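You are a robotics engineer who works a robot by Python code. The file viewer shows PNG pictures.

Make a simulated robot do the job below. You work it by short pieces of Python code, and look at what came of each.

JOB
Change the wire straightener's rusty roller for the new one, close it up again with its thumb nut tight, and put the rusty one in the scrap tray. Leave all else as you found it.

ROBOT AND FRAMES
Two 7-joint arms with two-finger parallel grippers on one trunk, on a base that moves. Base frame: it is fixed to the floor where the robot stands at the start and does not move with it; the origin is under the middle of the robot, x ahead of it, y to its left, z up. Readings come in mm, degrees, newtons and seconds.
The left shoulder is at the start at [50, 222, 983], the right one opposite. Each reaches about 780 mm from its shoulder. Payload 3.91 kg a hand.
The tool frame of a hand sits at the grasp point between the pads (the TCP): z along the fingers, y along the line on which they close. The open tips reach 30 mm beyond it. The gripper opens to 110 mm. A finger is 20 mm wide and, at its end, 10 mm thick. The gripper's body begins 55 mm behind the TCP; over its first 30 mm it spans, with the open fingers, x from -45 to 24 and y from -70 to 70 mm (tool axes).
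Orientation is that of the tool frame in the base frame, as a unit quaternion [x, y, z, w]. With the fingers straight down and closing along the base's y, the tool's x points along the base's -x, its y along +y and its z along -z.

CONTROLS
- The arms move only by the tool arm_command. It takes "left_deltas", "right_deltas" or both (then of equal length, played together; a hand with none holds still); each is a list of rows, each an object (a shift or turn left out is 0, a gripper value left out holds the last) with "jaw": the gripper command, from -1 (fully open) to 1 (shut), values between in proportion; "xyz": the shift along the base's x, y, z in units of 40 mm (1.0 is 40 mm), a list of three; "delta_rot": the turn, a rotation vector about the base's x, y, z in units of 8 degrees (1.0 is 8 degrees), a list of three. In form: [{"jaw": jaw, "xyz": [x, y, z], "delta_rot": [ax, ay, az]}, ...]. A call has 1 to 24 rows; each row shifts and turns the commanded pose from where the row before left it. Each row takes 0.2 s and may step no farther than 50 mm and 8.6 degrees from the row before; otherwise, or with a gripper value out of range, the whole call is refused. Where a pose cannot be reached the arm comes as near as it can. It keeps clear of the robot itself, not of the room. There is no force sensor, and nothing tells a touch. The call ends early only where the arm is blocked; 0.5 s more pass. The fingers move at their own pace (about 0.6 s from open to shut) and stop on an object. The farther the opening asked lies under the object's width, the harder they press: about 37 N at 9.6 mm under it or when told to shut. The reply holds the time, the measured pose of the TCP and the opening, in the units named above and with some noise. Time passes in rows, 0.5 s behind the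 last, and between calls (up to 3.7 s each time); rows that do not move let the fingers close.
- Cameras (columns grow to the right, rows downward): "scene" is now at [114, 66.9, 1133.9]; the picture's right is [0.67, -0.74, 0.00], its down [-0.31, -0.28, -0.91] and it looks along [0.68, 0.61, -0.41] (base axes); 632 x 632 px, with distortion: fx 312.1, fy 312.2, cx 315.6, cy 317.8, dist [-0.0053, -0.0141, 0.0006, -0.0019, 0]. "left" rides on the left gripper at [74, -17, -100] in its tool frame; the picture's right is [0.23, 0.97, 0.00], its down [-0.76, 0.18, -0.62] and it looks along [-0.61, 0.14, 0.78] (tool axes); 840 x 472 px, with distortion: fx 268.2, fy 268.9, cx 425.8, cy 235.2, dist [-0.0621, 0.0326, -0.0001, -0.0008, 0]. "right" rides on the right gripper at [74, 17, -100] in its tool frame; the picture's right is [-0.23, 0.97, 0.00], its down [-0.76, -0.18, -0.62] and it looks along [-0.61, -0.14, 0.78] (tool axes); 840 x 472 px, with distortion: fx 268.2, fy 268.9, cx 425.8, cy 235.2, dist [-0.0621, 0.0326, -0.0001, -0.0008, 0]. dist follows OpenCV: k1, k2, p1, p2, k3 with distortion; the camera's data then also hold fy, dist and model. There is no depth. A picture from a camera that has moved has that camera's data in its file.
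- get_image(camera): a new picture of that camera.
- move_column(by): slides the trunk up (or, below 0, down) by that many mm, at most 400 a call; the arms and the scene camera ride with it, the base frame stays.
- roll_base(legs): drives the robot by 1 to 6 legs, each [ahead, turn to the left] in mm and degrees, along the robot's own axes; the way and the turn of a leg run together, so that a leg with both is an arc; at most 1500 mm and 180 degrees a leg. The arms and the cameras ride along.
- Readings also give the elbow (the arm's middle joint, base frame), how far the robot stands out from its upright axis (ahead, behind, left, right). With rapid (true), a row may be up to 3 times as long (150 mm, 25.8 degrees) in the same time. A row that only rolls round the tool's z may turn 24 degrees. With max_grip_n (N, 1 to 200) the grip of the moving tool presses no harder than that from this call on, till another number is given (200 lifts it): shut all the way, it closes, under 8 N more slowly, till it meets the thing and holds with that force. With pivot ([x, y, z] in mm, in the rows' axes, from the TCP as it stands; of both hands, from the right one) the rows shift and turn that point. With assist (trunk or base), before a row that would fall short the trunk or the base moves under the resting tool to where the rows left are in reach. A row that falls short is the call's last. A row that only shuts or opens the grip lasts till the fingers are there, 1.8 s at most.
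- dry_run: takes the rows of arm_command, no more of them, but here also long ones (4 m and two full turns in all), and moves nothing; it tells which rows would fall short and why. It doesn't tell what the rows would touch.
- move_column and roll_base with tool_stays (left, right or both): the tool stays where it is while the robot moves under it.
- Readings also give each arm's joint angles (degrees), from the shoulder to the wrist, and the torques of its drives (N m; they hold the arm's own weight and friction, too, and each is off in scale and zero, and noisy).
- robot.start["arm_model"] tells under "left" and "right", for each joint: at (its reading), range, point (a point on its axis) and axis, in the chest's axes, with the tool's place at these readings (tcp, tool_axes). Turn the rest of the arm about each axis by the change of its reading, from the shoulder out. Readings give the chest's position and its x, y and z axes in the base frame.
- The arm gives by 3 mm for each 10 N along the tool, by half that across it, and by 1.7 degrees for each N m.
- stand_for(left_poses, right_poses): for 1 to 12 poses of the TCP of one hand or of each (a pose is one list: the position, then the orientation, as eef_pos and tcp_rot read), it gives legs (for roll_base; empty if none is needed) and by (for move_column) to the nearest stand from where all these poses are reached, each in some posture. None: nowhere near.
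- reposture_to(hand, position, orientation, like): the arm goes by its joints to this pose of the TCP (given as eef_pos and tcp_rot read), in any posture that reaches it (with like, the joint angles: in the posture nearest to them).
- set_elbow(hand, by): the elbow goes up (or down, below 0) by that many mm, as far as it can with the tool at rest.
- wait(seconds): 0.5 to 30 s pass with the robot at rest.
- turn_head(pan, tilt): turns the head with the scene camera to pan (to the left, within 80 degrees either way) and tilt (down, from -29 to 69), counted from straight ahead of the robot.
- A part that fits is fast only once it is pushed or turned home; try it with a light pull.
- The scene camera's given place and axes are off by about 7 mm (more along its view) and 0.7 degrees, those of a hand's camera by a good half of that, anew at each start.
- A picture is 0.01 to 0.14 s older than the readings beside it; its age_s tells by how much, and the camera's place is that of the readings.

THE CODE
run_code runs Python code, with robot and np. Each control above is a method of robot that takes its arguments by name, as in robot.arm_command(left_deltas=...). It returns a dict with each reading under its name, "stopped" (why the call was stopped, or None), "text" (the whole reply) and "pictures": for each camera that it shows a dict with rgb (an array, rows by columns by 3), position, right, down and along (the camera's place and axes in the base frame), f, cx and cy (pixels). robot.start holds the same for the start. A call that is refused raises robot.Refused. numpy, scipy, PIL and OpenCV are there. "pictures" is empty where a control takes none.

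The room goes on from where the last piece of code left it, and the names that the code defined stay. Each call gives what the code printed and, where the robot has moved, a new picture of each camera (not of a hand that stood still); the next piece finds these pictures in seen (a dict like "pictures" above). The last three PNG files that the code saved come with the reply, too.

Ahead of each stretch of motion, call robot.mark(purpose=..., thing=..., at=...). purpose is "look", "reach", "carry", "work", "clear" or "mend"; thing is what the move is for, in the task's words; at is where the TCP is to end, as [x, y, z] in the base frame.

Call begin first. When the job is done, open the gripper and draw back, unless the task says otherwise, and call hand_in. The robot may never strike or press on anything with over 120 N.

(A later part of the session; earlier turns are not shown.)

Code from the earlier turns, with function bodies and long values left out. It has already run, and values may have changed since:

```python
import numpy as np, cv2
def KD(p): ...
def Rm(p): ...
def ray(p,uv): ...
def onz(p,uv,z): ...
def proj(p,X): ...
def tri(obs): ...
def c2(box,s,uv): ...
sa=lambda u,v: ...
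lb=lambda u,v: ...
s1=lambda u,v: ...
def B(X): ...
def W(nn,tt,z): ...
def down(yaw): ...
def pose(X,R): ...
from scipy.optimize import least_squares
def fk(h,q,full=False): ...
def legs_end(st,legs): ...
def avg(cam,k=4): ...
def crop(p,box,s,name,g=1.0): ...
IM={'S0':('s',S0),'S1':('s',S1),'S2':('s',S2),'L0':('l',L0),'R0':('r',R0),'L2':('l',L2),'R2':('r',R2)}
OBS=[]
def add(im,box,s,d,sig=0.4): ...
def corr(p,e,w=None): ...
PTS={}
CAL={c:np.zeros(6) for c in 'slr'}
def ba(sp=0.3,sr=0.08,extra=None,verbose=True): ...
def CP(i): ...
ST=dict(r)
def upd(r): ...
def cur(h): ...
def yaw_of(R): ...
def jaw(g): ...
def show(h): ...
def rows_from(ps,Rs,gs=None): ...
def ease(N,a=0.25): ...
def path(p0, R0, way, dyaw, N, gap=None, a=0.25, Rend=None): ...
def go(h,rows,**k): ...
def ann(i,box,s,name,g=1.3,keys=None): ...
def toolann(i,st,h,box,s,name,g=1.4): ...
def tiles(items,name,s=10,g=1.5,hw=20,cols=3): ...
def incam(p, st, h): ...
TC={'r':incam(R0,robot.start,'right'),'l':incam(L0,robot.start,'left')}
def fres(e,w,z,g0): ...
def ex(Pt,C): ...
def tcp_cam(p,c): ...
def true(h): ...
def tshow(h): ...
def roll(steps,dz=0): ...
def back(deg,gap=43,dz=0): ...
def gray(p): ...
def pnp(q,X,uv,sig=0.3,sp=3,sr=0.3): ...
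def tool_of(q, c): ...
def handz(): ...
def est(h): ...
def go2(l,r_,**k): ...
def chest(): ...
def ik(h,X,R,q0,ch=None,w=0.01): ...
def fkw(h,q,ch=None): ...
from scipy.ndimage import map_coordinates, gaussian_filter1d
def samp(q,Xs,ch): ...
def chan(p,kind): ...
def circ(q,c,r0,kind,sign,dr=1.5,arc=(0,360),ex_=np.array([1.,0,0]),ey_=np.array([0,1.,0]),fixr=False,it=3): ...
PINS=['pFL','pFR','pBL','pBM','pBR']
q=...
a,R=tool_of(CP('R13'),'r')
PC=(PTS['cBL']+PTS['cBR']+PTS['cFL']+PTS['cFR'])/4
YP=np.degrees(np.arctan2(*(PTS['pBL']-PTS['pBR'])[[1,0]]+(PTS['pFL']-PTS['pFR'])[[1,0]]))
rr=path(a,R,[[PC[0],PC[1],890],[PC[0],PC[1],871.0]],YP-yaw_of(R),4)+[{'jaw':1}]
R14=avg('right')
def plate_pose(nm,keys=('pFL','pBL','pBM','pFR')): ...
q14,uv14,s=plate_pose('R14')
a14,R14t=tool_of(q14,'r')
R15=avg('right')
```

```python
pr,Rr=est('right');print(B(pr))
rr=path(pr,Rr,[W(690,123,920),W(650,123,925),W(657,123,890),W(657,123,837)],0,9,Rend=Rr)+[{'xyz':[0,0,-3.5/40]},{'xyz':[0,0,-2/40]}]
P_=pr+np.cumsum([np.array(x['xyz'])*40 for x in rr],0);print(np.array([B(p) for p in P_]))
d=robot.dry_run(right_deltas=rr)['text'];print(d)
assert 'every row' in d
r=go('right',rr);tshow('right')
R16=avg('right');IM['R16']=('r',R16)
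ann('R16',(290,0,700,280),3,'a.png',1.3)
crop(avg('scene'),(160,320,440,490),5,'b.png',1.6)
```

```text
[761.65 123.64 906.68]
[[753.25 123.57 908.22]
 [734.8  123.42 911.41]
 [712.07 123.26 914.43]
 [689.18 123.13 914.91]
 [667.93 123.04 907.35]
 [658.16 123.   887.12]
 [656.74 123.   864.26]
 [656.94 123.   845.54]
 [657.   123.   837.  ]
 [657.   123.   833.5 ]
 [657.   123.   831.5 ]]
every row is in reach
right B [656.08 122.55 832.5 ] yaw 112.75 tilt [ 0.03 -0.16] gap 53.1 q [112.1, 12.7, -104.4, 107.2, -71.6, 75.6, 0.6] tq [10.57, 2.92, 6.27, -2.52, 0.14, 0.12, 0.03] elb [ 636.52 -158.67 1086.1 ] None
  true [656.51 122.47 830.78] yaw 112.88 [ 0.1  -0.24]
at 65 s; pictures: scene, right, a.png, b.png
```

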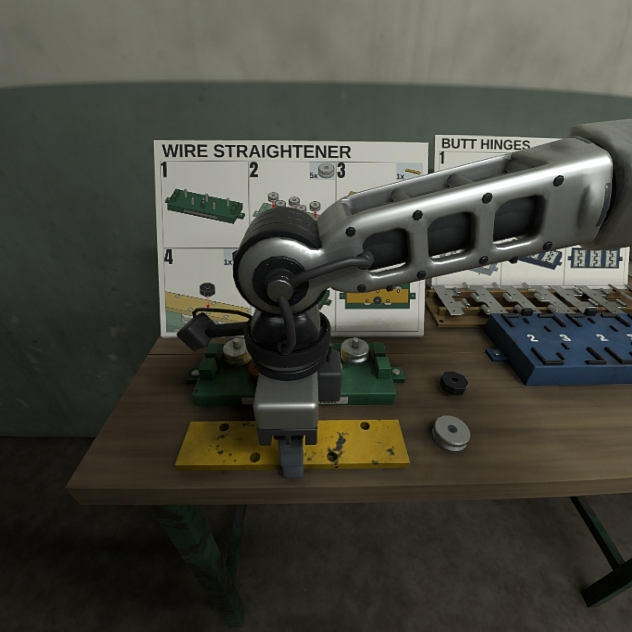

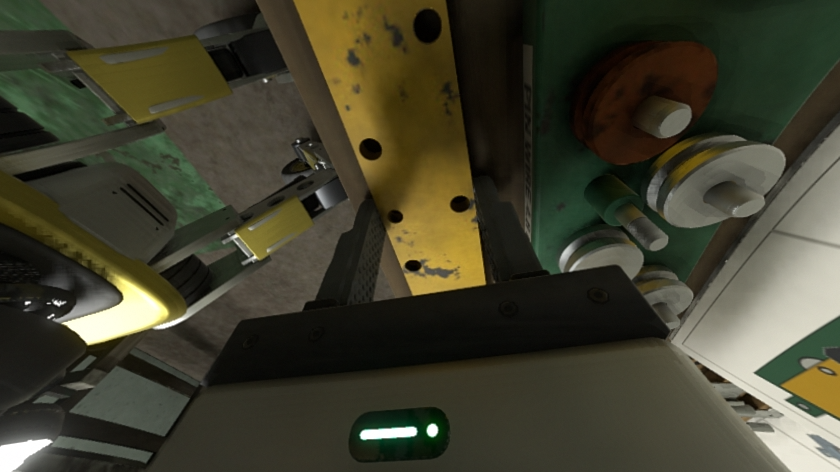

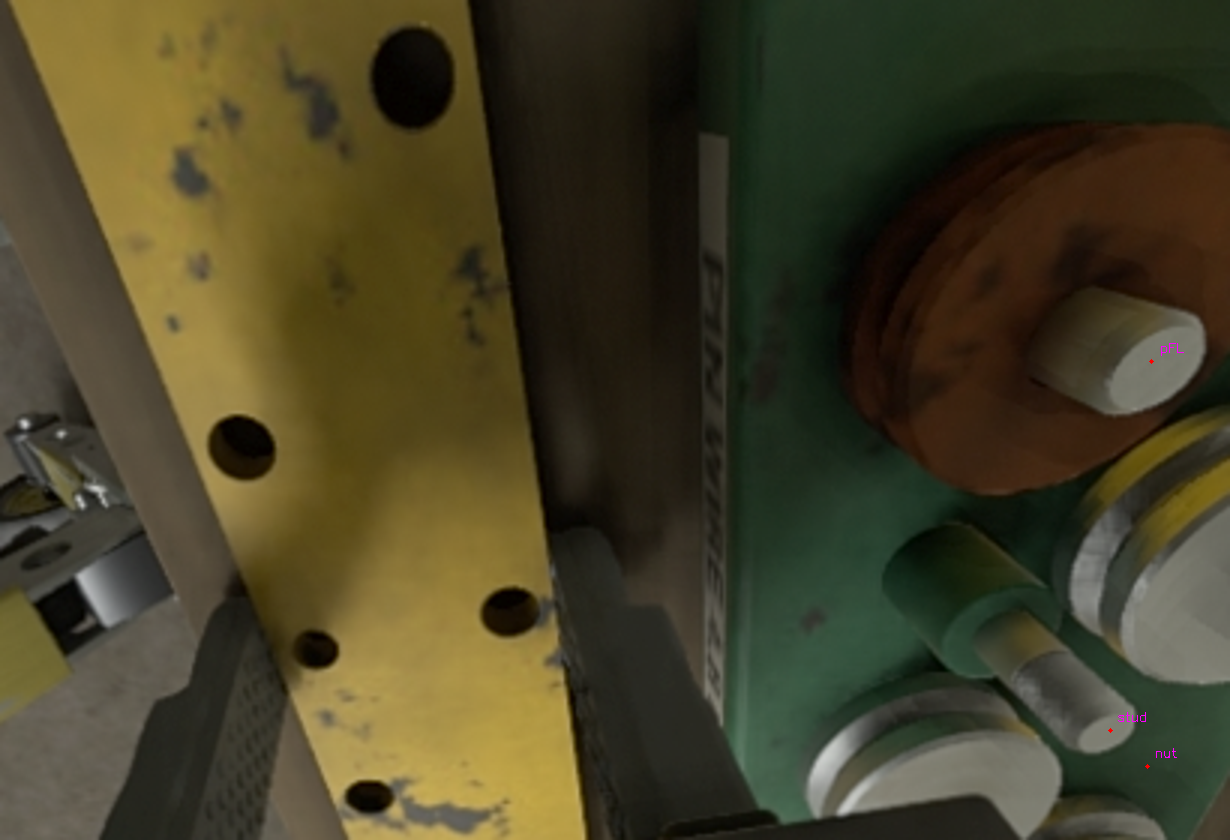

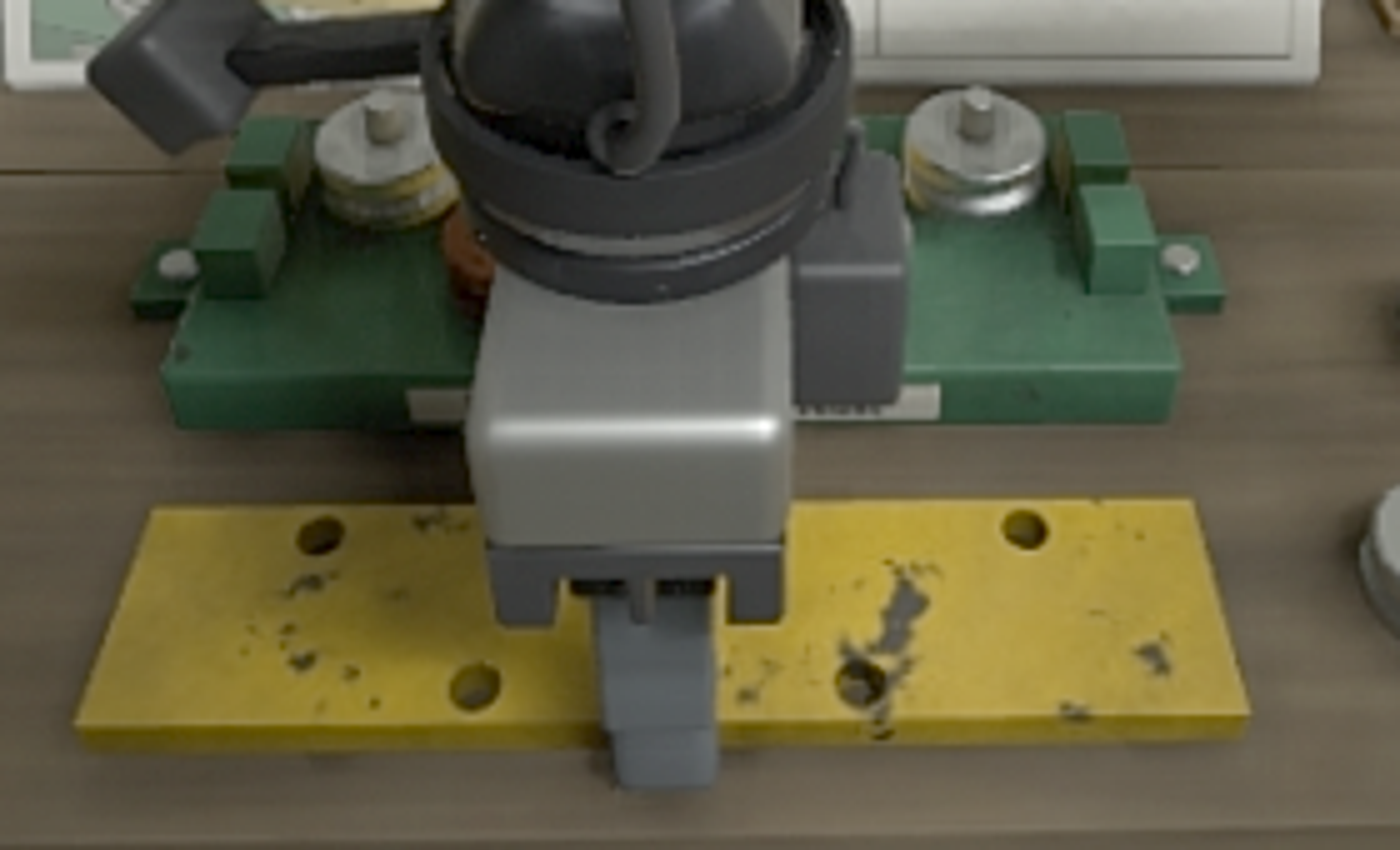

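```python
q=CP('R12');c,rr_,e=circ(q,PTS['new'],20,'g',-1,dr=2.5);print(B(c),rr_,e);c,rr_,e=circ(q,PTS['new'],5.3,'g',1,dr=1.5);print(B(c),rr_,e)
pr,Rr=est('right');PLATE_DOWN=(pr.copy(),Rr)
PR=PTS['pFL'].copy()
robot.mark(purpose='reach',thing='rusty roller',at=[float(PR[0]),float(PR[1]),853.])
rr=[{'jaw':jaw(65)}]+path(pr,Rr,[pr+[0,0,100],W(690,145,935),[PR[0],PR[1],935],[PR[0],PR[1],890]],YP-yaw_of(Rr),9)
for x in rr[4:]:x['jaw']=jaw(53)
P_=pr+np.cumsum([np.array(x.get('xyz',[0,0,0]))*40 for x in rr],0);print(np.array([B(p) for p in P_]))
d=robot.dry_run(right_deltas=rr)['text'];print(d)
assert 'every row' in d
r=go('right',rr);tshow('right')
R17=avg('right');IM['R17']=('r',R17)
ann('R17',(250,20,570,300),4,'a.png',1.5)
```

```text
[663.11 -52.82 816.77] 18.234946010260433 0.07995719207888996
[663.11 -52.76 816.77] 5.188208655593759 0.05170547429873906
[[656.38 122.49 831.3 ]
 [656.5  122.57 840.61]
 [657.77 123.38 860.99]
 [662.21 126.06 885.43]
 [672.17 131.61 907.57]
 [689.79 140.51 922.49]
 [712.16 150.63 925.71]
 [733.35 159.19 916.38]
 [743.17 162.78 899.24]
 [744.13 163.11 890.  ]]
every row is in reach
right B [744.22 162.74 891.7 ] yaw 113.51 tilt [-0.19  0.13] gap 53.1 q [111.9, 2.9, -100.2, 77.2, -66.4, 86.6, -17.8] tq [12.02, 3.12, 5.8, -2.61, 0.05, -0.02, 0.13] elb [ 638.49 -105.   1089.4 ] None
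  true [746.09 162.33 890.24] yaw 113.52 [-0.24  0.11]
at 68 s; pictures: scene, right, a.png
```

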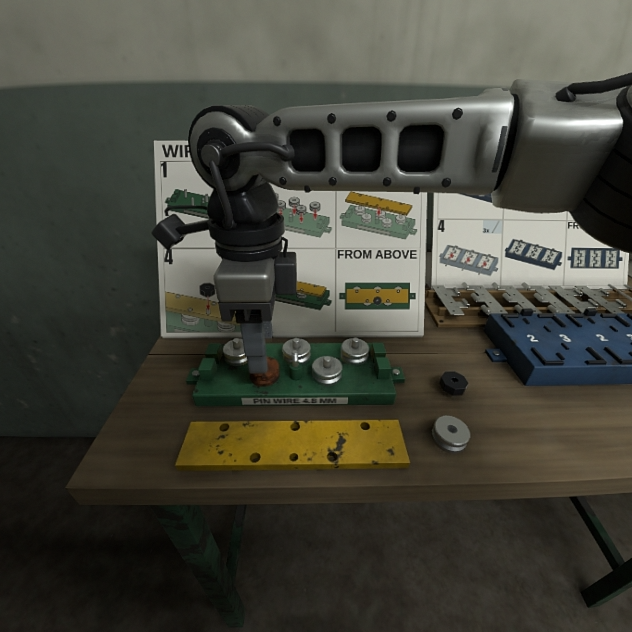

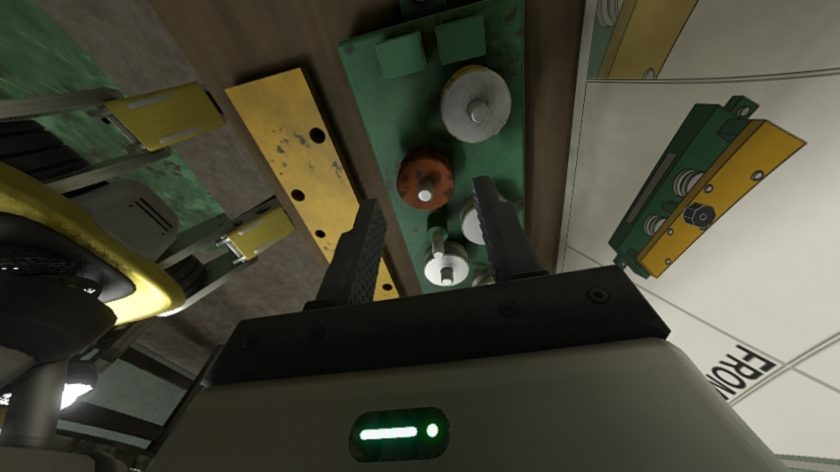

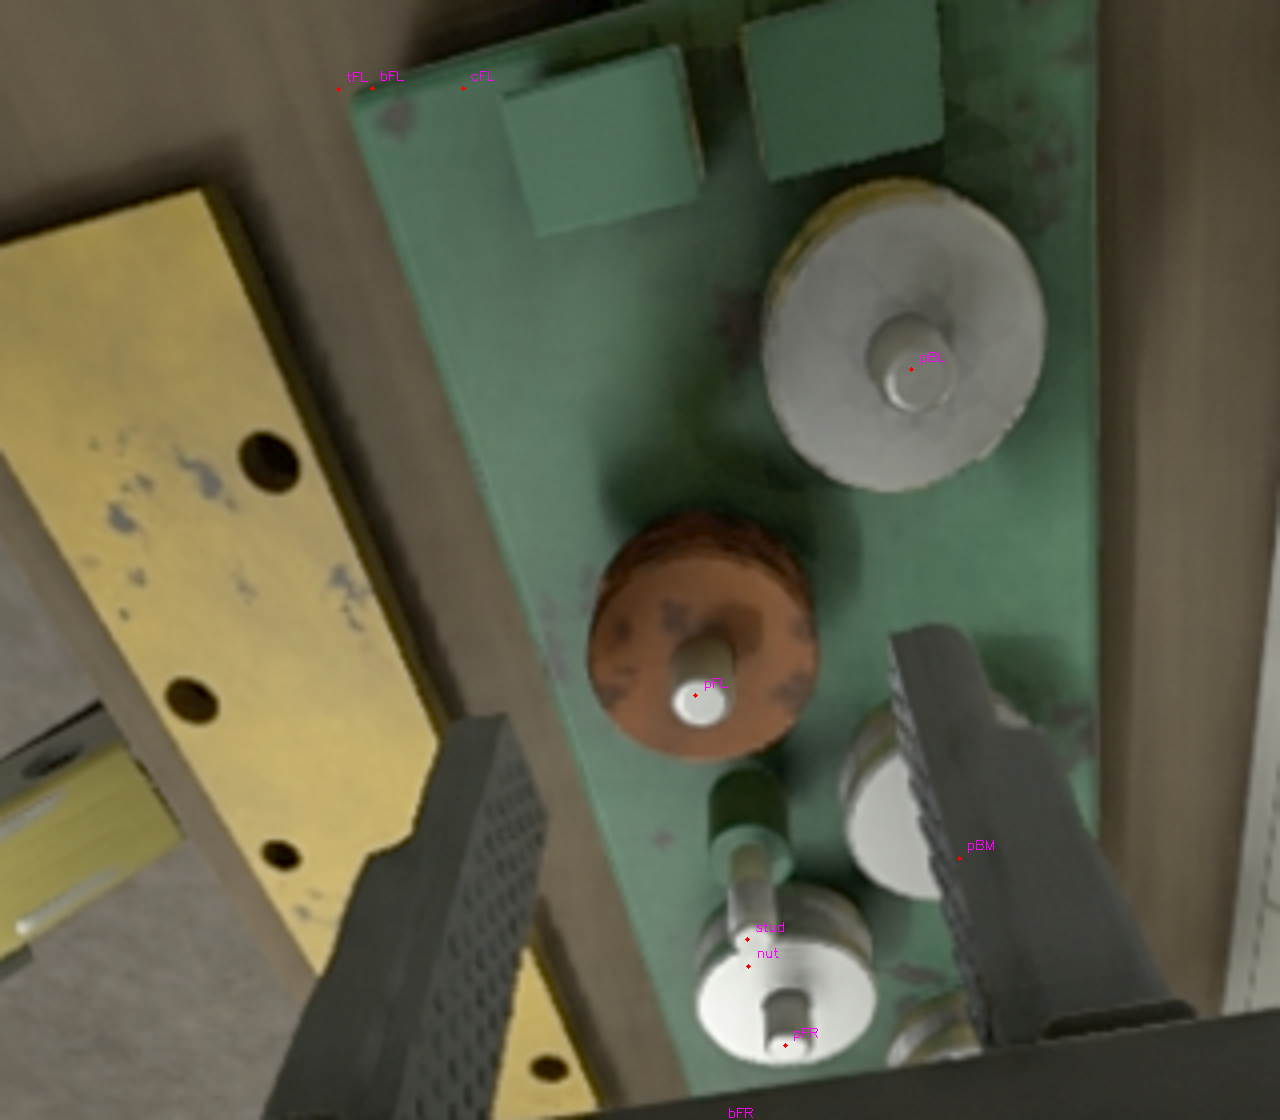

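```python
add('R17',(250,20),4,dict(qFL=(699,703),qBL=(917,377),stud=(752,942),qFR=(790,1048)),0.3)
add('R16',(290,0),3,dict(qFL=(1157,365),stud=(1108,730)),0.4)
OBS.append(('R16','qBM',(748.5,208.5),0.7))
add('R13',(290,0),4,dict(qFL=(352,543),qBL=(547,121),qBM=(662,740),qFR=(496,974),qBR=(725,1090)),0.3)
add('R14',(290,0),4,dict(qFL=(323,602),qBL=(550,108),qBM=(681,821),qFR=(492,1067),stud=(416,917)),0.3)
for k,uv in zip(('pFL','pBL','pBM'),uv14):OBS.append(('R14',k,tuple(uv),0.2))
add('R4',(300,20),4,dict(qFL=(629,784),qFR=(379,413)),0.3);add('R4',(220,0),6,dict(qBR=(492,587)),0.3)
add('R6',(330,120),5,dict(qFR=(157,271)),0.3)
def ex2(Pt,C):
    z=np.array([Pt['q'+k[1:]][2] for k in PINS])
    return np.r_[ex(Pt,C),(z-z.mean())/0.05,np.concatenate([(Pt['q'+k[1:]]-Pt[k])[:2]/0.25 for k in PINS])]
for k in PINS:PTS['q'+k[1:]]=PTS[k]+[0,0,.5]
ba(sp=0.8,sr=0.08,extra=ex2)
a,R=tool_of(CP('R17'),'r');print(B(a),yaw_of(R),np.degrees(B(R.as_matrix()[:,2])))
q=CP('R17')
for z in(835,836.5,838):
    c,rr_,e=circ(q,[*PTS['qBL'][:2],z],18.5,'g',-1,dr=2);print(B(c),rr_,e)
    c,rr_,e=circ(q,[*PTS['qFL'][:2],z],18.5,'r',-1,dr=2,arc=(203,383));print(B(c),rr_,e)
```

```text
s [ 0.54  0.83  7.88  0.12  0.47 -0.2 ] [1.81 1.94 1.19 0.26 0.23 0.12]
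l [-1.83  1.36  7.39 -0.17  0.07  0.13] [1.56 1.65 2.13 0.22 0.19 0.18]
r [-0.05 -2.25 -6.98  0.1  -0.02 -0.15] [0.28 0.3  0.27 0.11 0.09 0.08]
bFL [713.71 246.9  801.21] [0.59 0.54 0.82]
bFR [711.96  -1.15 801.21] [0.79 0.54 0.82]
cBL [789.4  243.1  850.64] [0.46 0.47 0.54]
cBR [787.56   2.6  850.66] [0.42 0.39 0.54]
cFL [736.61 243.27 850.64] [0.46 0.45 0.54]
cFR [735.16   2.91 850.65] [0.38 0.38 0.54]
lugL [763.34 260.02 809.49] [0.65 0.6  0.8 ]
lugR [761.64 -14.3  809.47] [0.47 0.4  0.8 ]
new [663.25 -52.6  816.95] [0.43 0.51 0.64]
nut [743.73 122.84 868.82] [0.32 0.34 0.58]
pBL [781.56 202.66 850.5 ] [0.34 0.35 0.49]
pBM [780.75 122.45 850.51] [0.32 0.3  0.49]
pBR [780.05  42.41 850.53] [0.35 0.31 0.49]
pFL [744.08 162.93 850.5 ] [0.3  0.3  0.49]
pFR [743.35  82.74 850.51] [0.29 0.28 0.49]
qBL [781.57 202.52 851.43] [0.34 0.35 0.49]
qBM [780.69 122.33 851.43] [0.33 0.31 0.49]
qBR [779.9   42.41 851.42] [0.37 0.33 0.49]
qFL [744.13 162.76 851.43] [0.3  0.3  0.49]
qFR [743.38  82.87 851.44] [0.3  0.29 0.49]
stud [743.92 122.82 862.41] [0.31 0.32 0.51]
tFL [714.43 247.3  820.81] [0.48 0.48 0.67]
tFR [712.39  -0.62 820.84] [0.47 0.48 0.67]
L0 rms 0.57 [ 1.11 -0.15  0.45  0.06 -0.05 -0.27] []
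L2 rms 0.58 [ 0.34  0.01 -0.14  0.02 -0.    0.  ] []
R0 rms 0.08 [ 1.13 -0.17  1.19  0.02 -0.17 -0.04] []
R10 rms 0.41 [ 0.31  0.19 -0.39  0.01  0.01 -0.  ] []
R11 rms 0.54 [ 0.5  -0.14  0.46 -0.01 -0.01 -0.02] []
R12 rms 0.25 [-0.46  0.36 -0.78  0.01  0.01  0.01] []
R13 rms 0.62 [-0.45 -0.26 -0.12 -0.01 -0.01  0.01] []
R14 rms 0.56 [ 0.25  1.19  0.3   0.03 -0.01 -0.  ] []
R16 rms 0.76 [ 0.37 -0.23 -0.08 -0.   -0.    0.03] []
R17 rms 0.85 [-0.62  0.19 -0.05 -0.02  0.01 -0.04] []
R2 rms 0.72 [-0.44 -0.5   0.07 -0.06  0.03 -0.01] []
R3 rms 0.39 [-0.68 -0.34  0.42  0.02  0.03  0.04] []
R4 rms 0.66 [ 0.34 -0.08  0.15  0.02  0.01 -0.03] []
R5 rms 0.34 [ 0.26 -0.13  0.05 -0.01 -0.02  0.02] []
R6 rms 0.37 [ 0.04 -0.1   0.1   0.    0.01 -0.03] []
S0 rms 0.59 [ 1.24 -0.42 -1.93 -0.08  0.06 -0.1 ] []
S1 rms 0.28 [-0.93  0.49 -0.71  0.09  0.09 -0.12] []
S2 rms 0.67 [ 0.09  0.04 -0.02 -0.01 -0.01 -0.  ] []
[745.51 162.74 890.21] 113.48053120601953 [ -0.26   0.09 -57.3 ]
[782.09 201.46 835.  ] 19.406818811984 0.11775499659502486
[743.91 160.63 835.  ] 19.1846628139215 0.08397426667333363
[781.92 201.85 836.5 ] 19.222684868343492 0.13018128799557616
[744.11 161.39 836.5 ] 18.99966412151544 0.10077950789546364
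[781.76 202.24 838.  ] 19.04157370084764 0.13229925756736094
[744.31 162.18 838.  ] 18.819549363133763 0.09876142176888614
at 68 s; pictures: none, as the robot has not moved
```

```python
PR=PTS['qFL'].copy()
rr=path(a,R,[[PR[0],PR[1],880],[PR[0],PR[1],853.0]],YP-yaw_of(R),5)+[{'jaw':1}]
r=go('right',rr);tshow('right')
R18=avg('right');IM['R18']=('r',R18)
ann('R18',(300,40,570,300),4,'a.png',1.5)
```

```text
right B [742.12 162.67 852.2 ] yaw 113.00 tilt [0.25 0.38] gap 37.2 q [109.5, 3.1, -103.7, 80.6, -68.8, 81.2, -15.4] tq [12.12, 2.11, 5.84, -2.21, 0.54, 0.26, 0.09] elb [ 645.58 -108.74 1078.1 ] None
  true [743.74 161.75 852.58] yaw 112.98 [0.43 0.23]
at 70 s; pictures: scene, right, a.png
```

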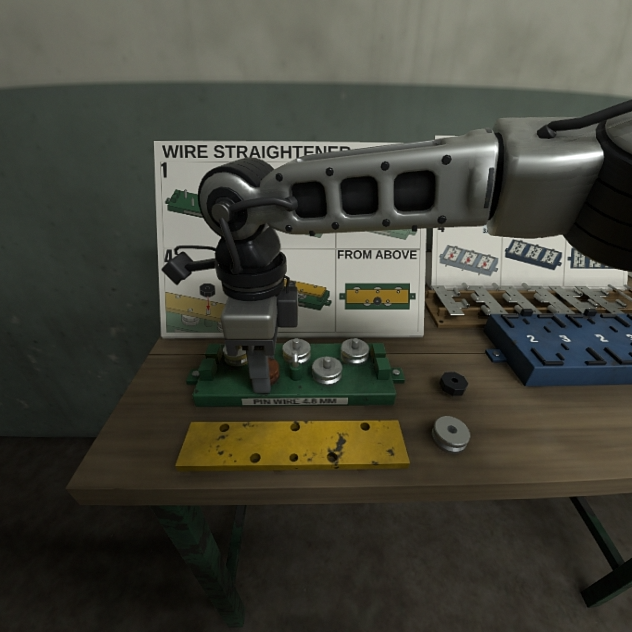

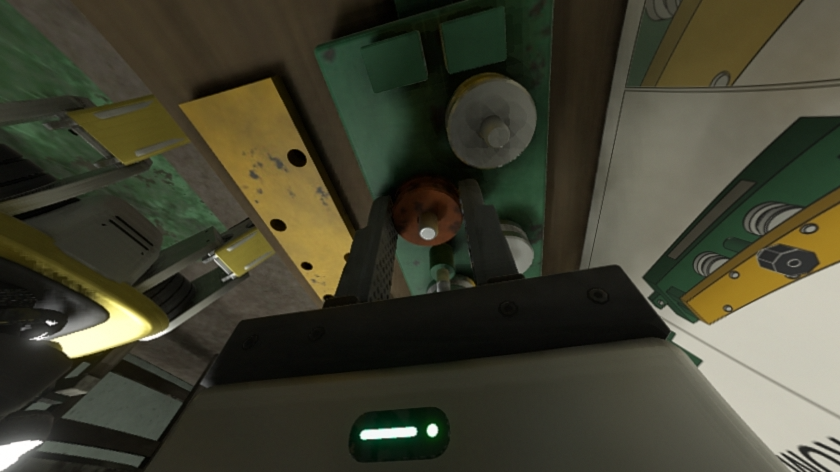

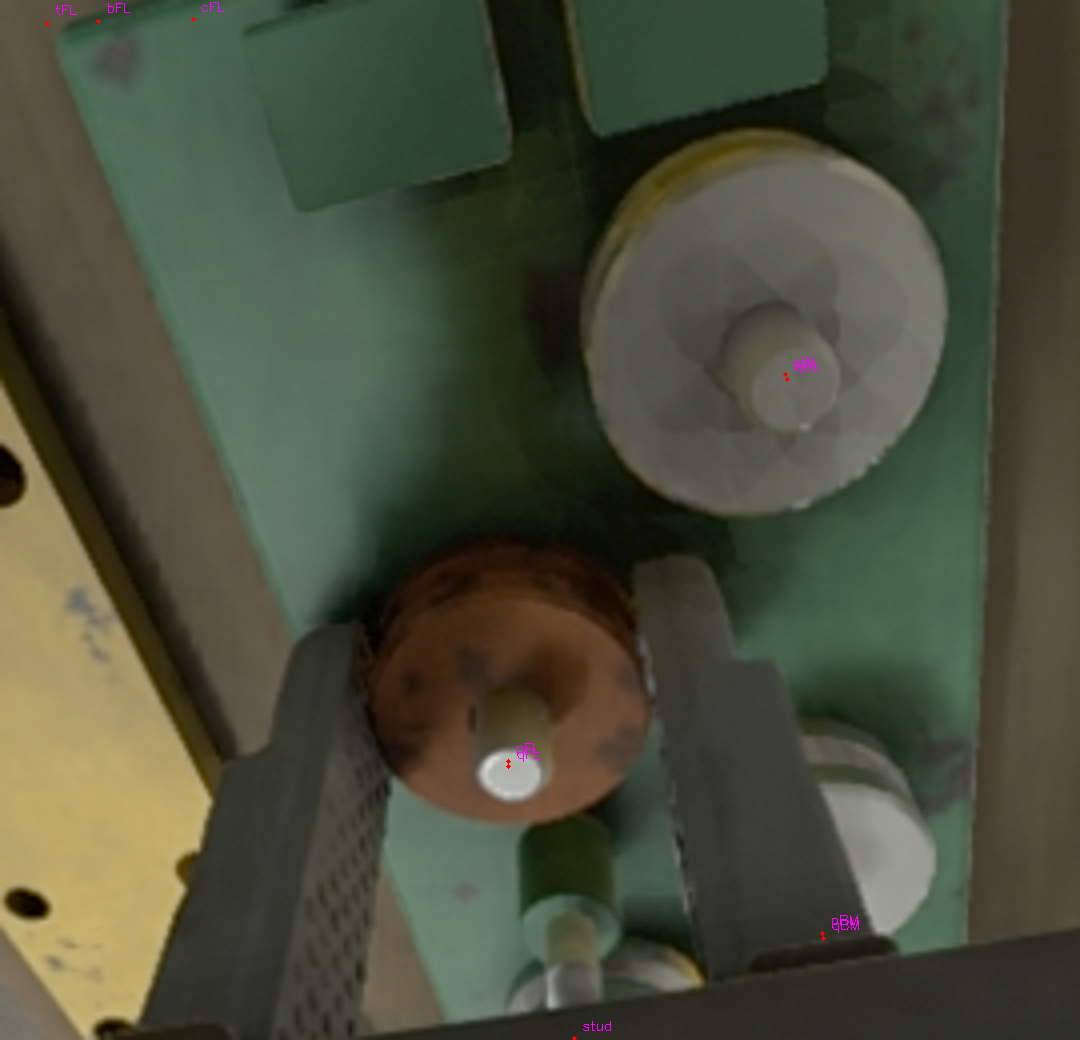

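```python
robot.mark(purpose='carry',thing='rusty roller',at=[float(v) for v in W(663,-120,832)])
r=go('right',[{'xyz':[0,0,d/40]} for d in (2,5,8,10,8,5)]);tshow('right')
R19=avg('right');IM['R19']=('r',R19)
ann('R19',(300,40,570,300),4,'a.png',1.5)
crop(avg('scene'),(200,310,330,410),8,'b.png',1.6)
```

```text
right B [742.59 163.01 892.4 ] yaw 113.00 tilt [0.25 0.38] gap 37.2 q [112.6, 3.1, -100.9, 78.4, -66.2, 85.5, -16.7] tq [12.73, 2.31, 6.27, -3.26, 0.13, 0.1, 0.07] elb [ 639.3  -109.39 1092.9 ] None
  true [742.99 162.77 890.35] yaw 112.97 [0.27 0.13]
at 71 s; pictures: scene, right, a.png, b.png
```

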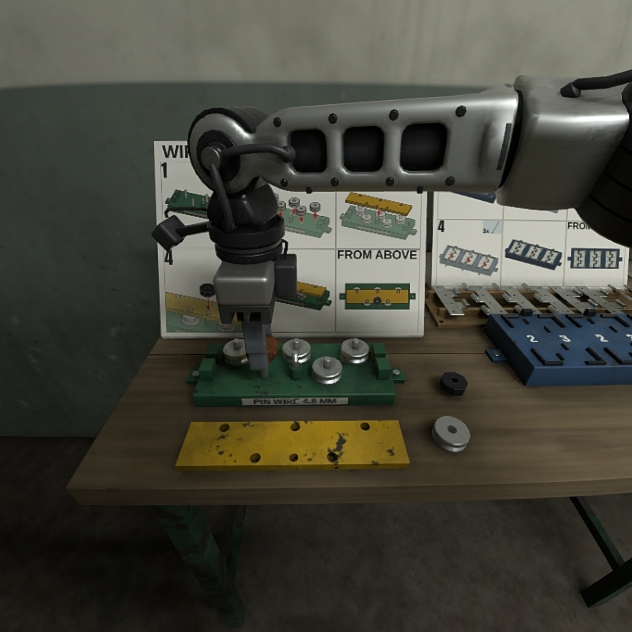

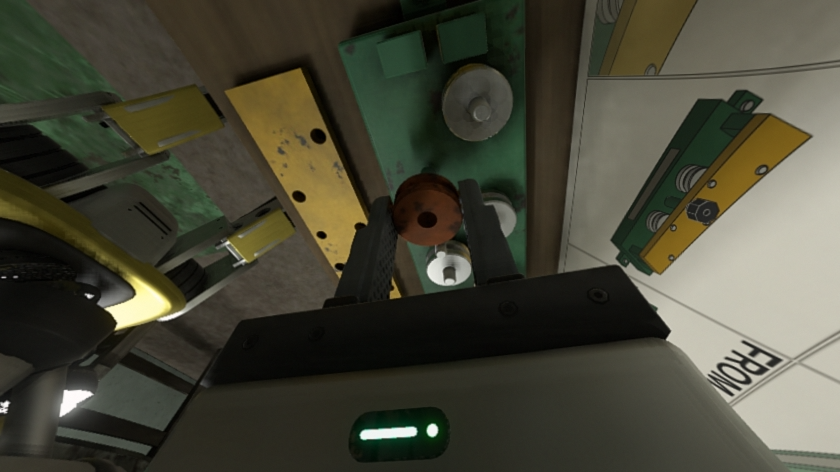

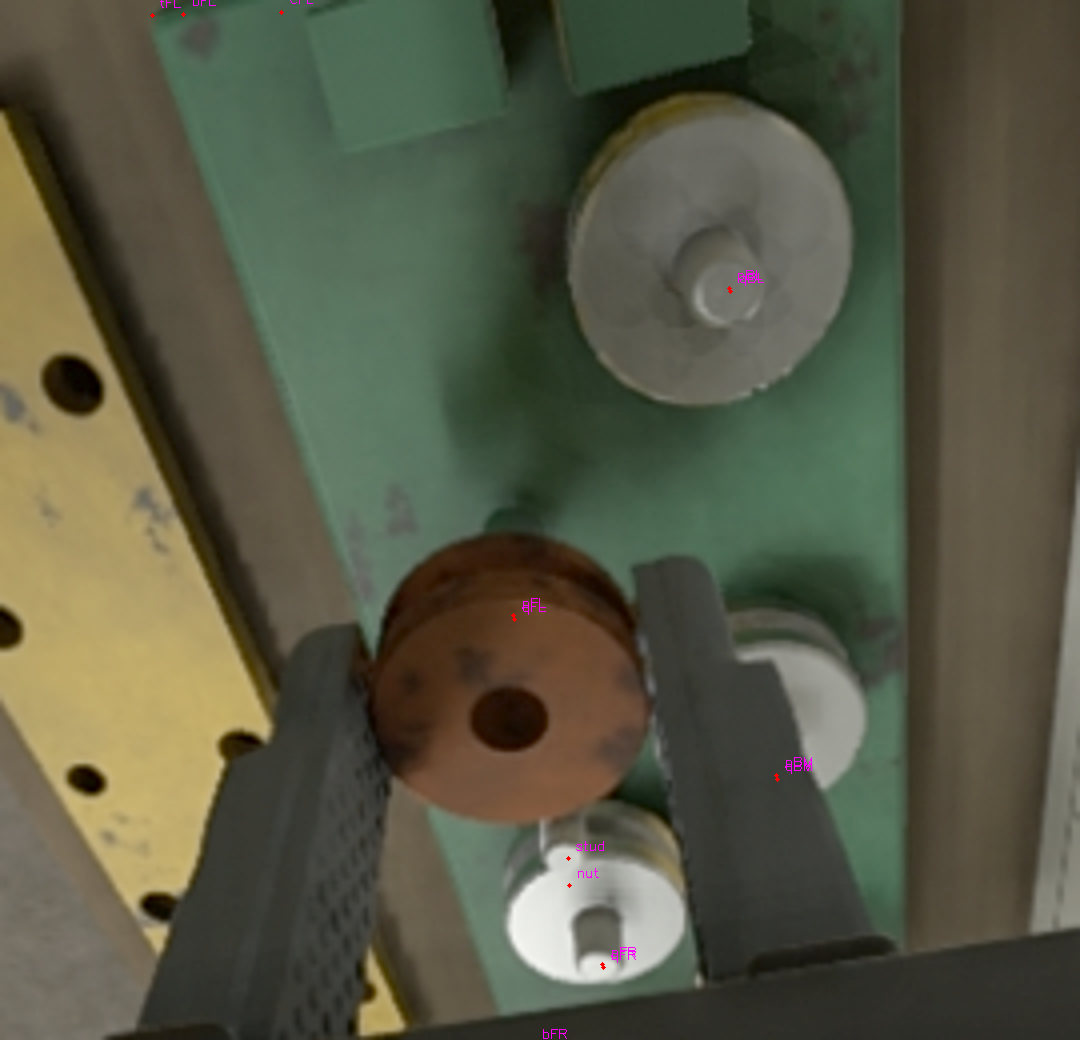

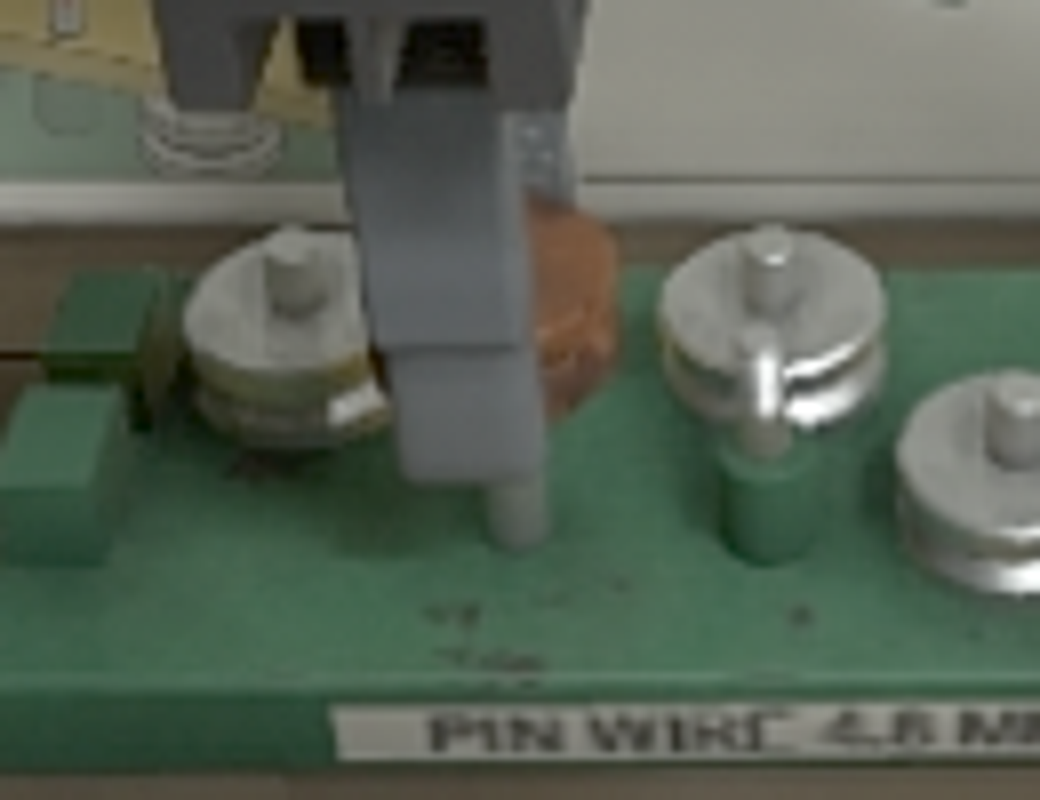

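```python
def TQ(p):
    q=corr(TC['r'],CAL['r']);q['rgb']=p['rgb'];return q
for z in (14,15,16):
    print(circ(TQ(R19),[0,0,z],5.2,'g',1),circ(TQ(R19),[0,0,z],18.7,'r',-1,arc=(125,235),fixr=True))
pr,Rr=est('right')
rr=path(pr,Rr,[pr+[0,0,45],W(690,70,930),W(663,-120,940),W(663,-120,900),W(663,-120,837)],0,12,Rend=down(YP))+[{'xyz':[0,0,-4/40]},{'xyz':[0,0,-2/40]}]
P_=pr+np.cumsum([np.array(x.get('xyz',[0,0,0]))*40 for x in rr],0);print(np.array([B(p) for p in P_]))
d=robot.dry_run(right_deltas=rr)['text'];print(d)
assert 'every row' in d
r=go('right',rr);tshow('right')
R20=avg('right');IM['R20']=('r',R20)
ann('R20',(300,0,620,280),4,'a.png',1.5)
```

```text
(array([-0.94, -0.06, 14.  ]), np.float64(5.3414892782182655), 0.042747929564467047) (array([-0.69,  0.05, 14.  ]), 18.7, 0.0990786613594885)
(array([-1.63, -0.22, 15.  ]), np.float64(5.384813055249), 0.046374809254272176) (array([-1.57, -0.04, 15.  ]), 18.7, 0.11221476340636727)
(array([-2.31, -0.37, 16.  ]), np.float64(5.42987786717376), 0.042922303466196965) (array([-2.39, -0.27, 16.  ]), 18.7, 0.1568548349533998)
[[ 741.41  160.05  901.88]
 [ 733.49  142.6   915.13]
 [ 721.03  110.12  923.29]
 [ 709.58   75.73  926.7 ]
 [ 699.21   40.84  927.56]
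 [ 689.76    5.7   926.31]
 [ 681.16  -29.49  922.62]
 [ 673.46  -64.27  915.2 ]
 [ 667.02  -96.72  900.37]
 [ 663.47 -116.96  871.95]
 [ 663.01 -119.9   848.53]
 [ 663.   -120.    837.  ]
 [ 663.   -120.    833.  ]
 [ 663.   -120.    831.  ]]
every row is in reach
right B [ 662.45 -120.11  831.2 ] yaw 113.00 tilt [ 0.19 -0.13] gap 37.2 q [113.6, 61.8, -108.4, 125.7, -79.8, 85.9, -27.1] tq [7.87, -1.54, 5.89, -1.63, 0.05, -0.01, 0.12] elb [ 512.99 -365.03 1040.2 ] None
  true [ 663.64 -120.63  830.17] yaw 112.95 [ 0.02 -0.21]
at 74 s; pictures: scene, right, a.png
```

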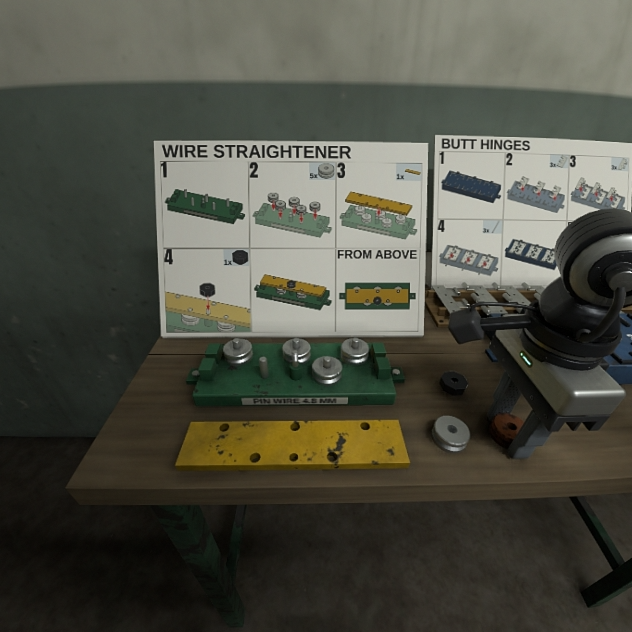

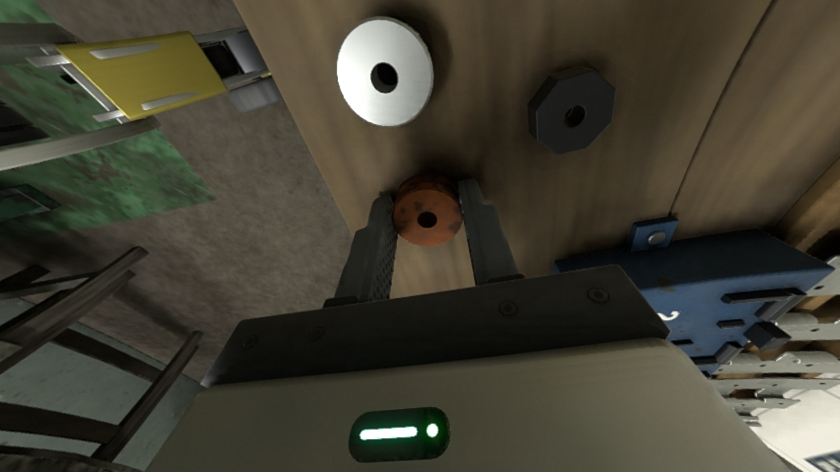

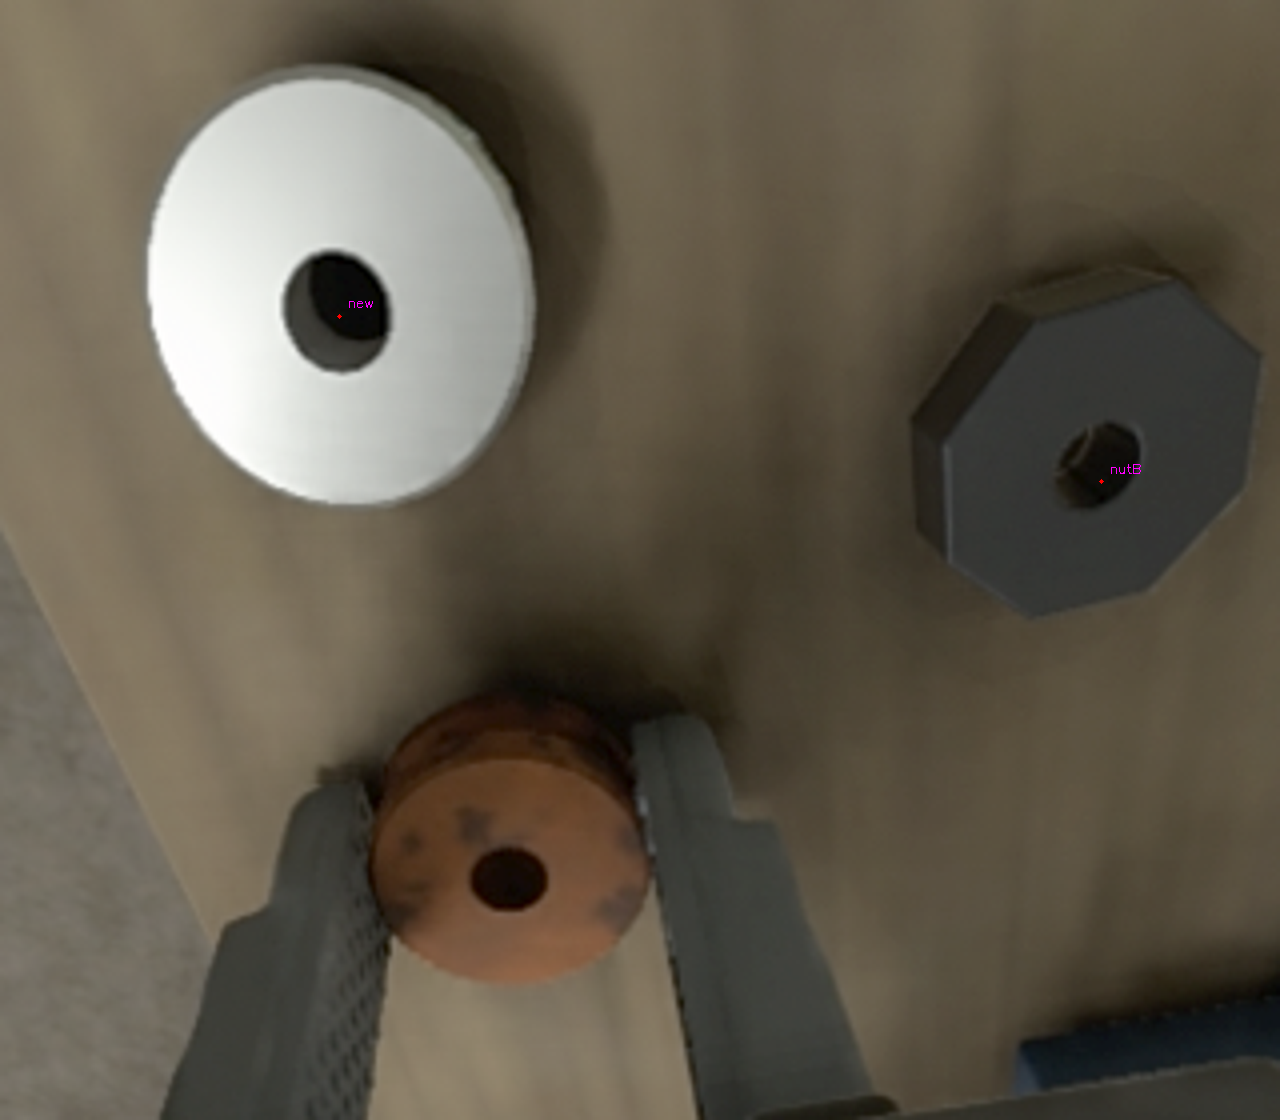

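```python
q=CP('R20');c,r_,e=circ(q,PTS['new'],5.3,'g',1,dr=2);print(B(c),r_,e)
OBS.append(('R20','new',tuple(proj(q,c)),0.25))
add('R20',(300,0),4,dict(nutB=(1099,465)),0.3);add('R12',(230,0),4,dict(nutB=(788,859)),0.3)
ba(sp=0.8,sr=0.08,extra=ex2,verbose=False);print(B(PTS['new']),B(PTS['nutB']))
a,R=tool_of(CP('R20'),'r');print(B(a))
RUST=a+R.apply([-0.9,0,14]);print('rusty top',B(RUST))
for z in (12,13,14,15):print(circ(TQ(R20),[68,0,z],18.4,'g',-1,dr=3,arc=(60,300)))
NW=PTS['new']
tgt=np.array([NW[0],NW[1],a[2]+1.5])
robot.mark(purpose='reach',thing='new roller',at=[float(v) for v in tgt])
rr=[{'jaw':jaw(52)}]+path(a,R,[a+[0,0,60],tgt+[0,0,60],tgt+[0,0,30],tgt],0,9,Rend=R)
P_=a+np.cumsum([np.array(x.get('xyz',[0,0,0]))*40 for x in rr],0);print(np.array([B(p) for p in P_]))
```

```text
[663.08 -52.32 816.95] 5.263143303270599 0.01128126225053272
[663.23 -52.56 816.87] [736.05 -83.57 818.36]
[ 663.84 -120.82  830.51]
rusty top [ 663.84 -121.78  816.52]
(array([68.91, -0.55, 12.  ]), np.float64(18.359267225261895), 0.10647352393445608)
(array([68.83, -0.71, 13.  ]), np.float64(18.53462146968709), 0.14638735663544367)
(array([68.71, -0.88, 14.  ]), np.float64(18.68558757994137), 0.14143371008606032)
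(array([68.64, -1.04, 15.  ]), np.float64(18.849830946408872), 0.1584489529696853)
[[ 663.84 -120.82  830.51]
 [ 663.84 -120.5   837.05]
 [ 663.81 -117.3   851.  ]
 [ 663.73 -108.04  865.81]
 [ 663.6   -93.49  875.4 ]
 [ 663.44  -76.2   877.07]
 [ 663.31  -61.16  868.64]
 [ 663.24  -53.93  852.83]
 [ 663.23  -52.6   838.56]
 [ 663.23  -52.56  832.01]]
at 74 s; pictures: none, as the robot has not moved
```

```python
rr=[{'jaw':jaw(52)}]+path(a,R,[a+[0,0,38],tgt+[0,0,38],tgt],0,7,Rend=R)
r=go('right',rr);tshow('right')
R21=avg('right');IM['R21']=('r',R21)
for z in (13,14,15):print(circ(TQ(R21),[0,0,z],5.3,'g',1,dr=2.5),circ(TQ(R21),[0,0,z],18.5,'g',-1,dr=2.5))
ann('R21',(330,120,530,300),5,'a.png',1.3)
```

```text
right B [660.46 -51.2  832.9 ] yaw 113.00 tilt [ 0.19 -0.13] gap 52.6 q [112.2, 48.0, -106.7, 124.6, -77.9, 82.1, -15.3] tq [8.96, -0.05, 5.78, -1.72, 0.07, 0.0, 0.07] elb [ 565.51 -321.24 1057.8 ] None
  true [660.62 -51.75 831.85] yaw 112.93 [ 0.15 -0.23]
(array([-0.13,  1.47, 13.  ]), np.float64(5.180298145178778), 0.007117633633767273) (array([-0.16,  1.49, 13.  ]), np.float64(17.784656284661576), 0.07883524912880979)
(array([-0.81,  1.33, 14.  ]), np.float64(5.226372697023909), 0.0061063832491981) (array([-0.84,  1.35, 14.  ]), np.float64(17.933003089479744), 0.08060100486557964)
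(array([-1.49,  1.18, 15.  ]), np.float64(5.268825436832607), 0.007165473222844554) (array([-1.53,  1.2 , 15.  ]), np.float64(18.08426244971184), 0.08233028616677984)
at 77 s; pictures: scene, right, a.png
```

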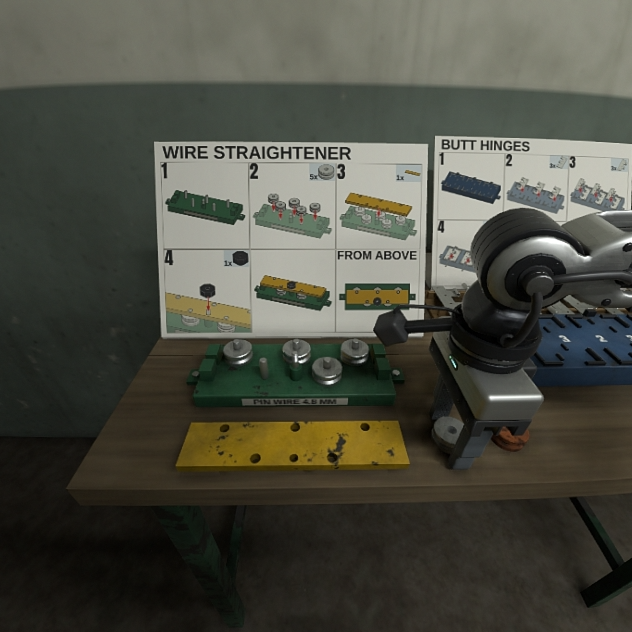

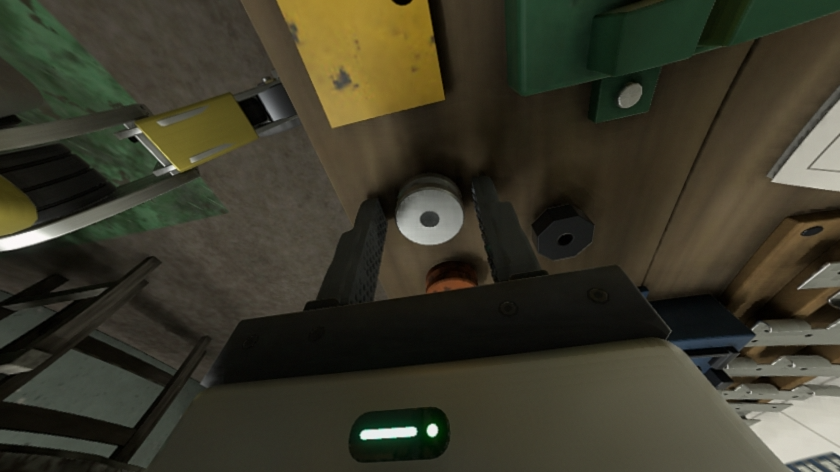

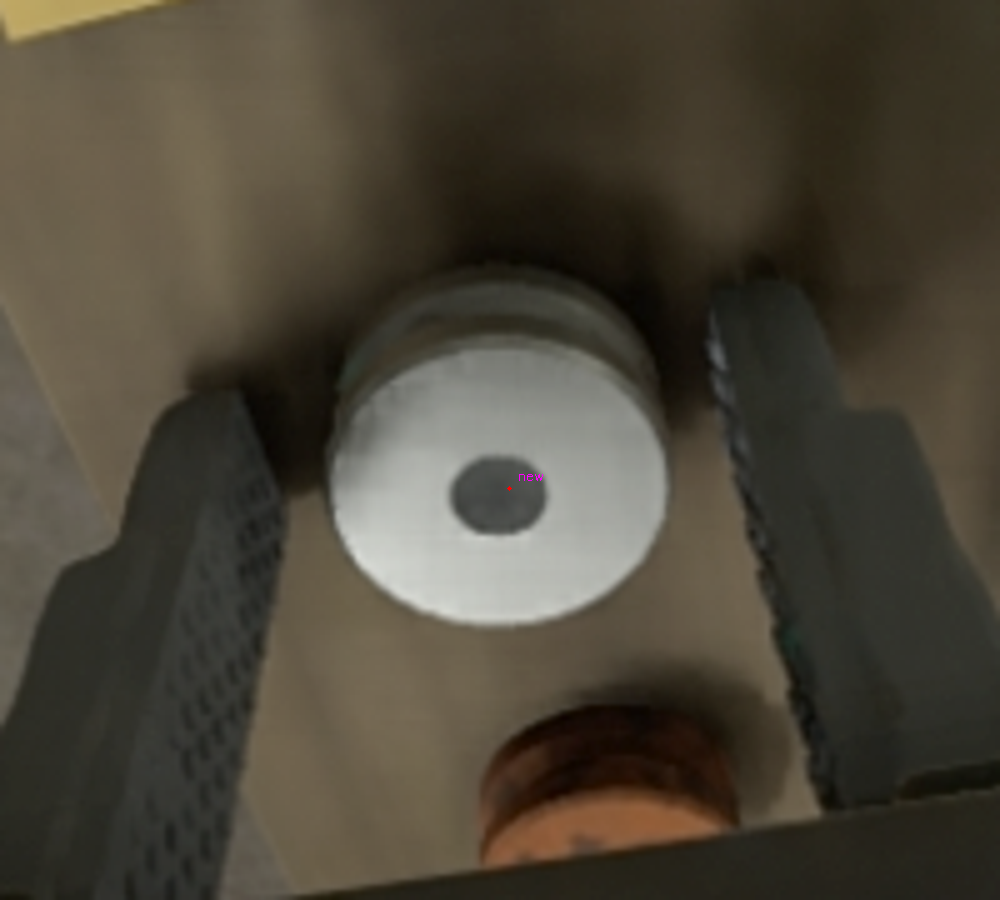

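```python
r=go('right',[{'jaw':1}]);R22=avg('right');IM['R22']=('r',R22)
print(circ(TQ(R22),[0,0,15],5.3,'g',1,dr=2.5))
assert 35<ST['right_finger_gap']<39
pr,Rr=est('right')
robot.mark(purpose='carry',thing='new roller',at=[float(PR[0]),float(PR[1]),853.])
hov=np.array([PR[0],PR[1]+0,890])
rr=path(pr,Rr,[pr+[0,0,110],W(690,60,945),hov+[0,0,45],hov+[0,0,30],hov],0,12,Rend=down(YP))
P_=pr+np.cumsum([np.array(x.get('xyz',[0,0,0]))*40 for x in rr],0);print(np.array([B(p) for p in P_]))
d=robot.dry_run(right_deltas=rr)['text'];print(d)
assert 'every row' in d
r=go('right',rr);tshow('right')
R23=avg('right');IM['R23']=('r',R23)
print(circ(TQ(R23),[0,0,15],5.3,'g',1,dr=2.5))
ann('R23',(300,40,570,300),4,'a.png',1.5)
crop(avg('scene'),(200,310,330,410),8,'b.png',1.6)
```

```text
right B [660.5  -51.11 832.8 ] yaw 113.00 tilt [ 0.19 -0.13] gap 36.8 q [112.2, 48.0, -106.7, 124.6, -77.9, 82.1, -15.3] tq [8.79, -0.01, 5.64, -1.74, 0.12, 0.02, 0.08] elb [ 565.51 -321.24 1057.8 ] None
(array([-1.55,  0.04, 15.  ]), np.float64(5.291311724032036), 0.08069668175536604)
[[660.75 -51.09 841.9 ]
 [661.71 -47.64 861.7 ]
 [665.68 -34.34 888.63]
 [672.84 -12.19 908.88]
 [682.08  14.42 921.65]
 [692.52  42.68 928.87]
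 [703.75  71.38 932.04]
 [715.57 100.03 931.82]
 [727.84 128.19 927.82]
 [739.68 153.76 916.79]
 [743.95 162.43 899.81]
 [744.13 162.76 890.  ]]
every row is in reach
right B [744.92 162.11 889.4 ] yaw 113.00 tilt [-0.35  0.09] gap 36.8 q [112.2, 3.0, -100.8, 77.5, -66.0, 86.0, -17.4] tq [13.29, 3.18, 6.38, -2.68, 0.1, 0.04, 0.11] elb [ 639.15 -106.49 1094.2 ] None
  true [744.44 161.83 888.52] yaw 112.81 [-0.25  0.21]
(array([-1.57,  0.02, 15.  ]), np.float64(5.264389210182459), 0.07671177979713173)
at 80 s; pictures: scene, right, a.png, b.png
```

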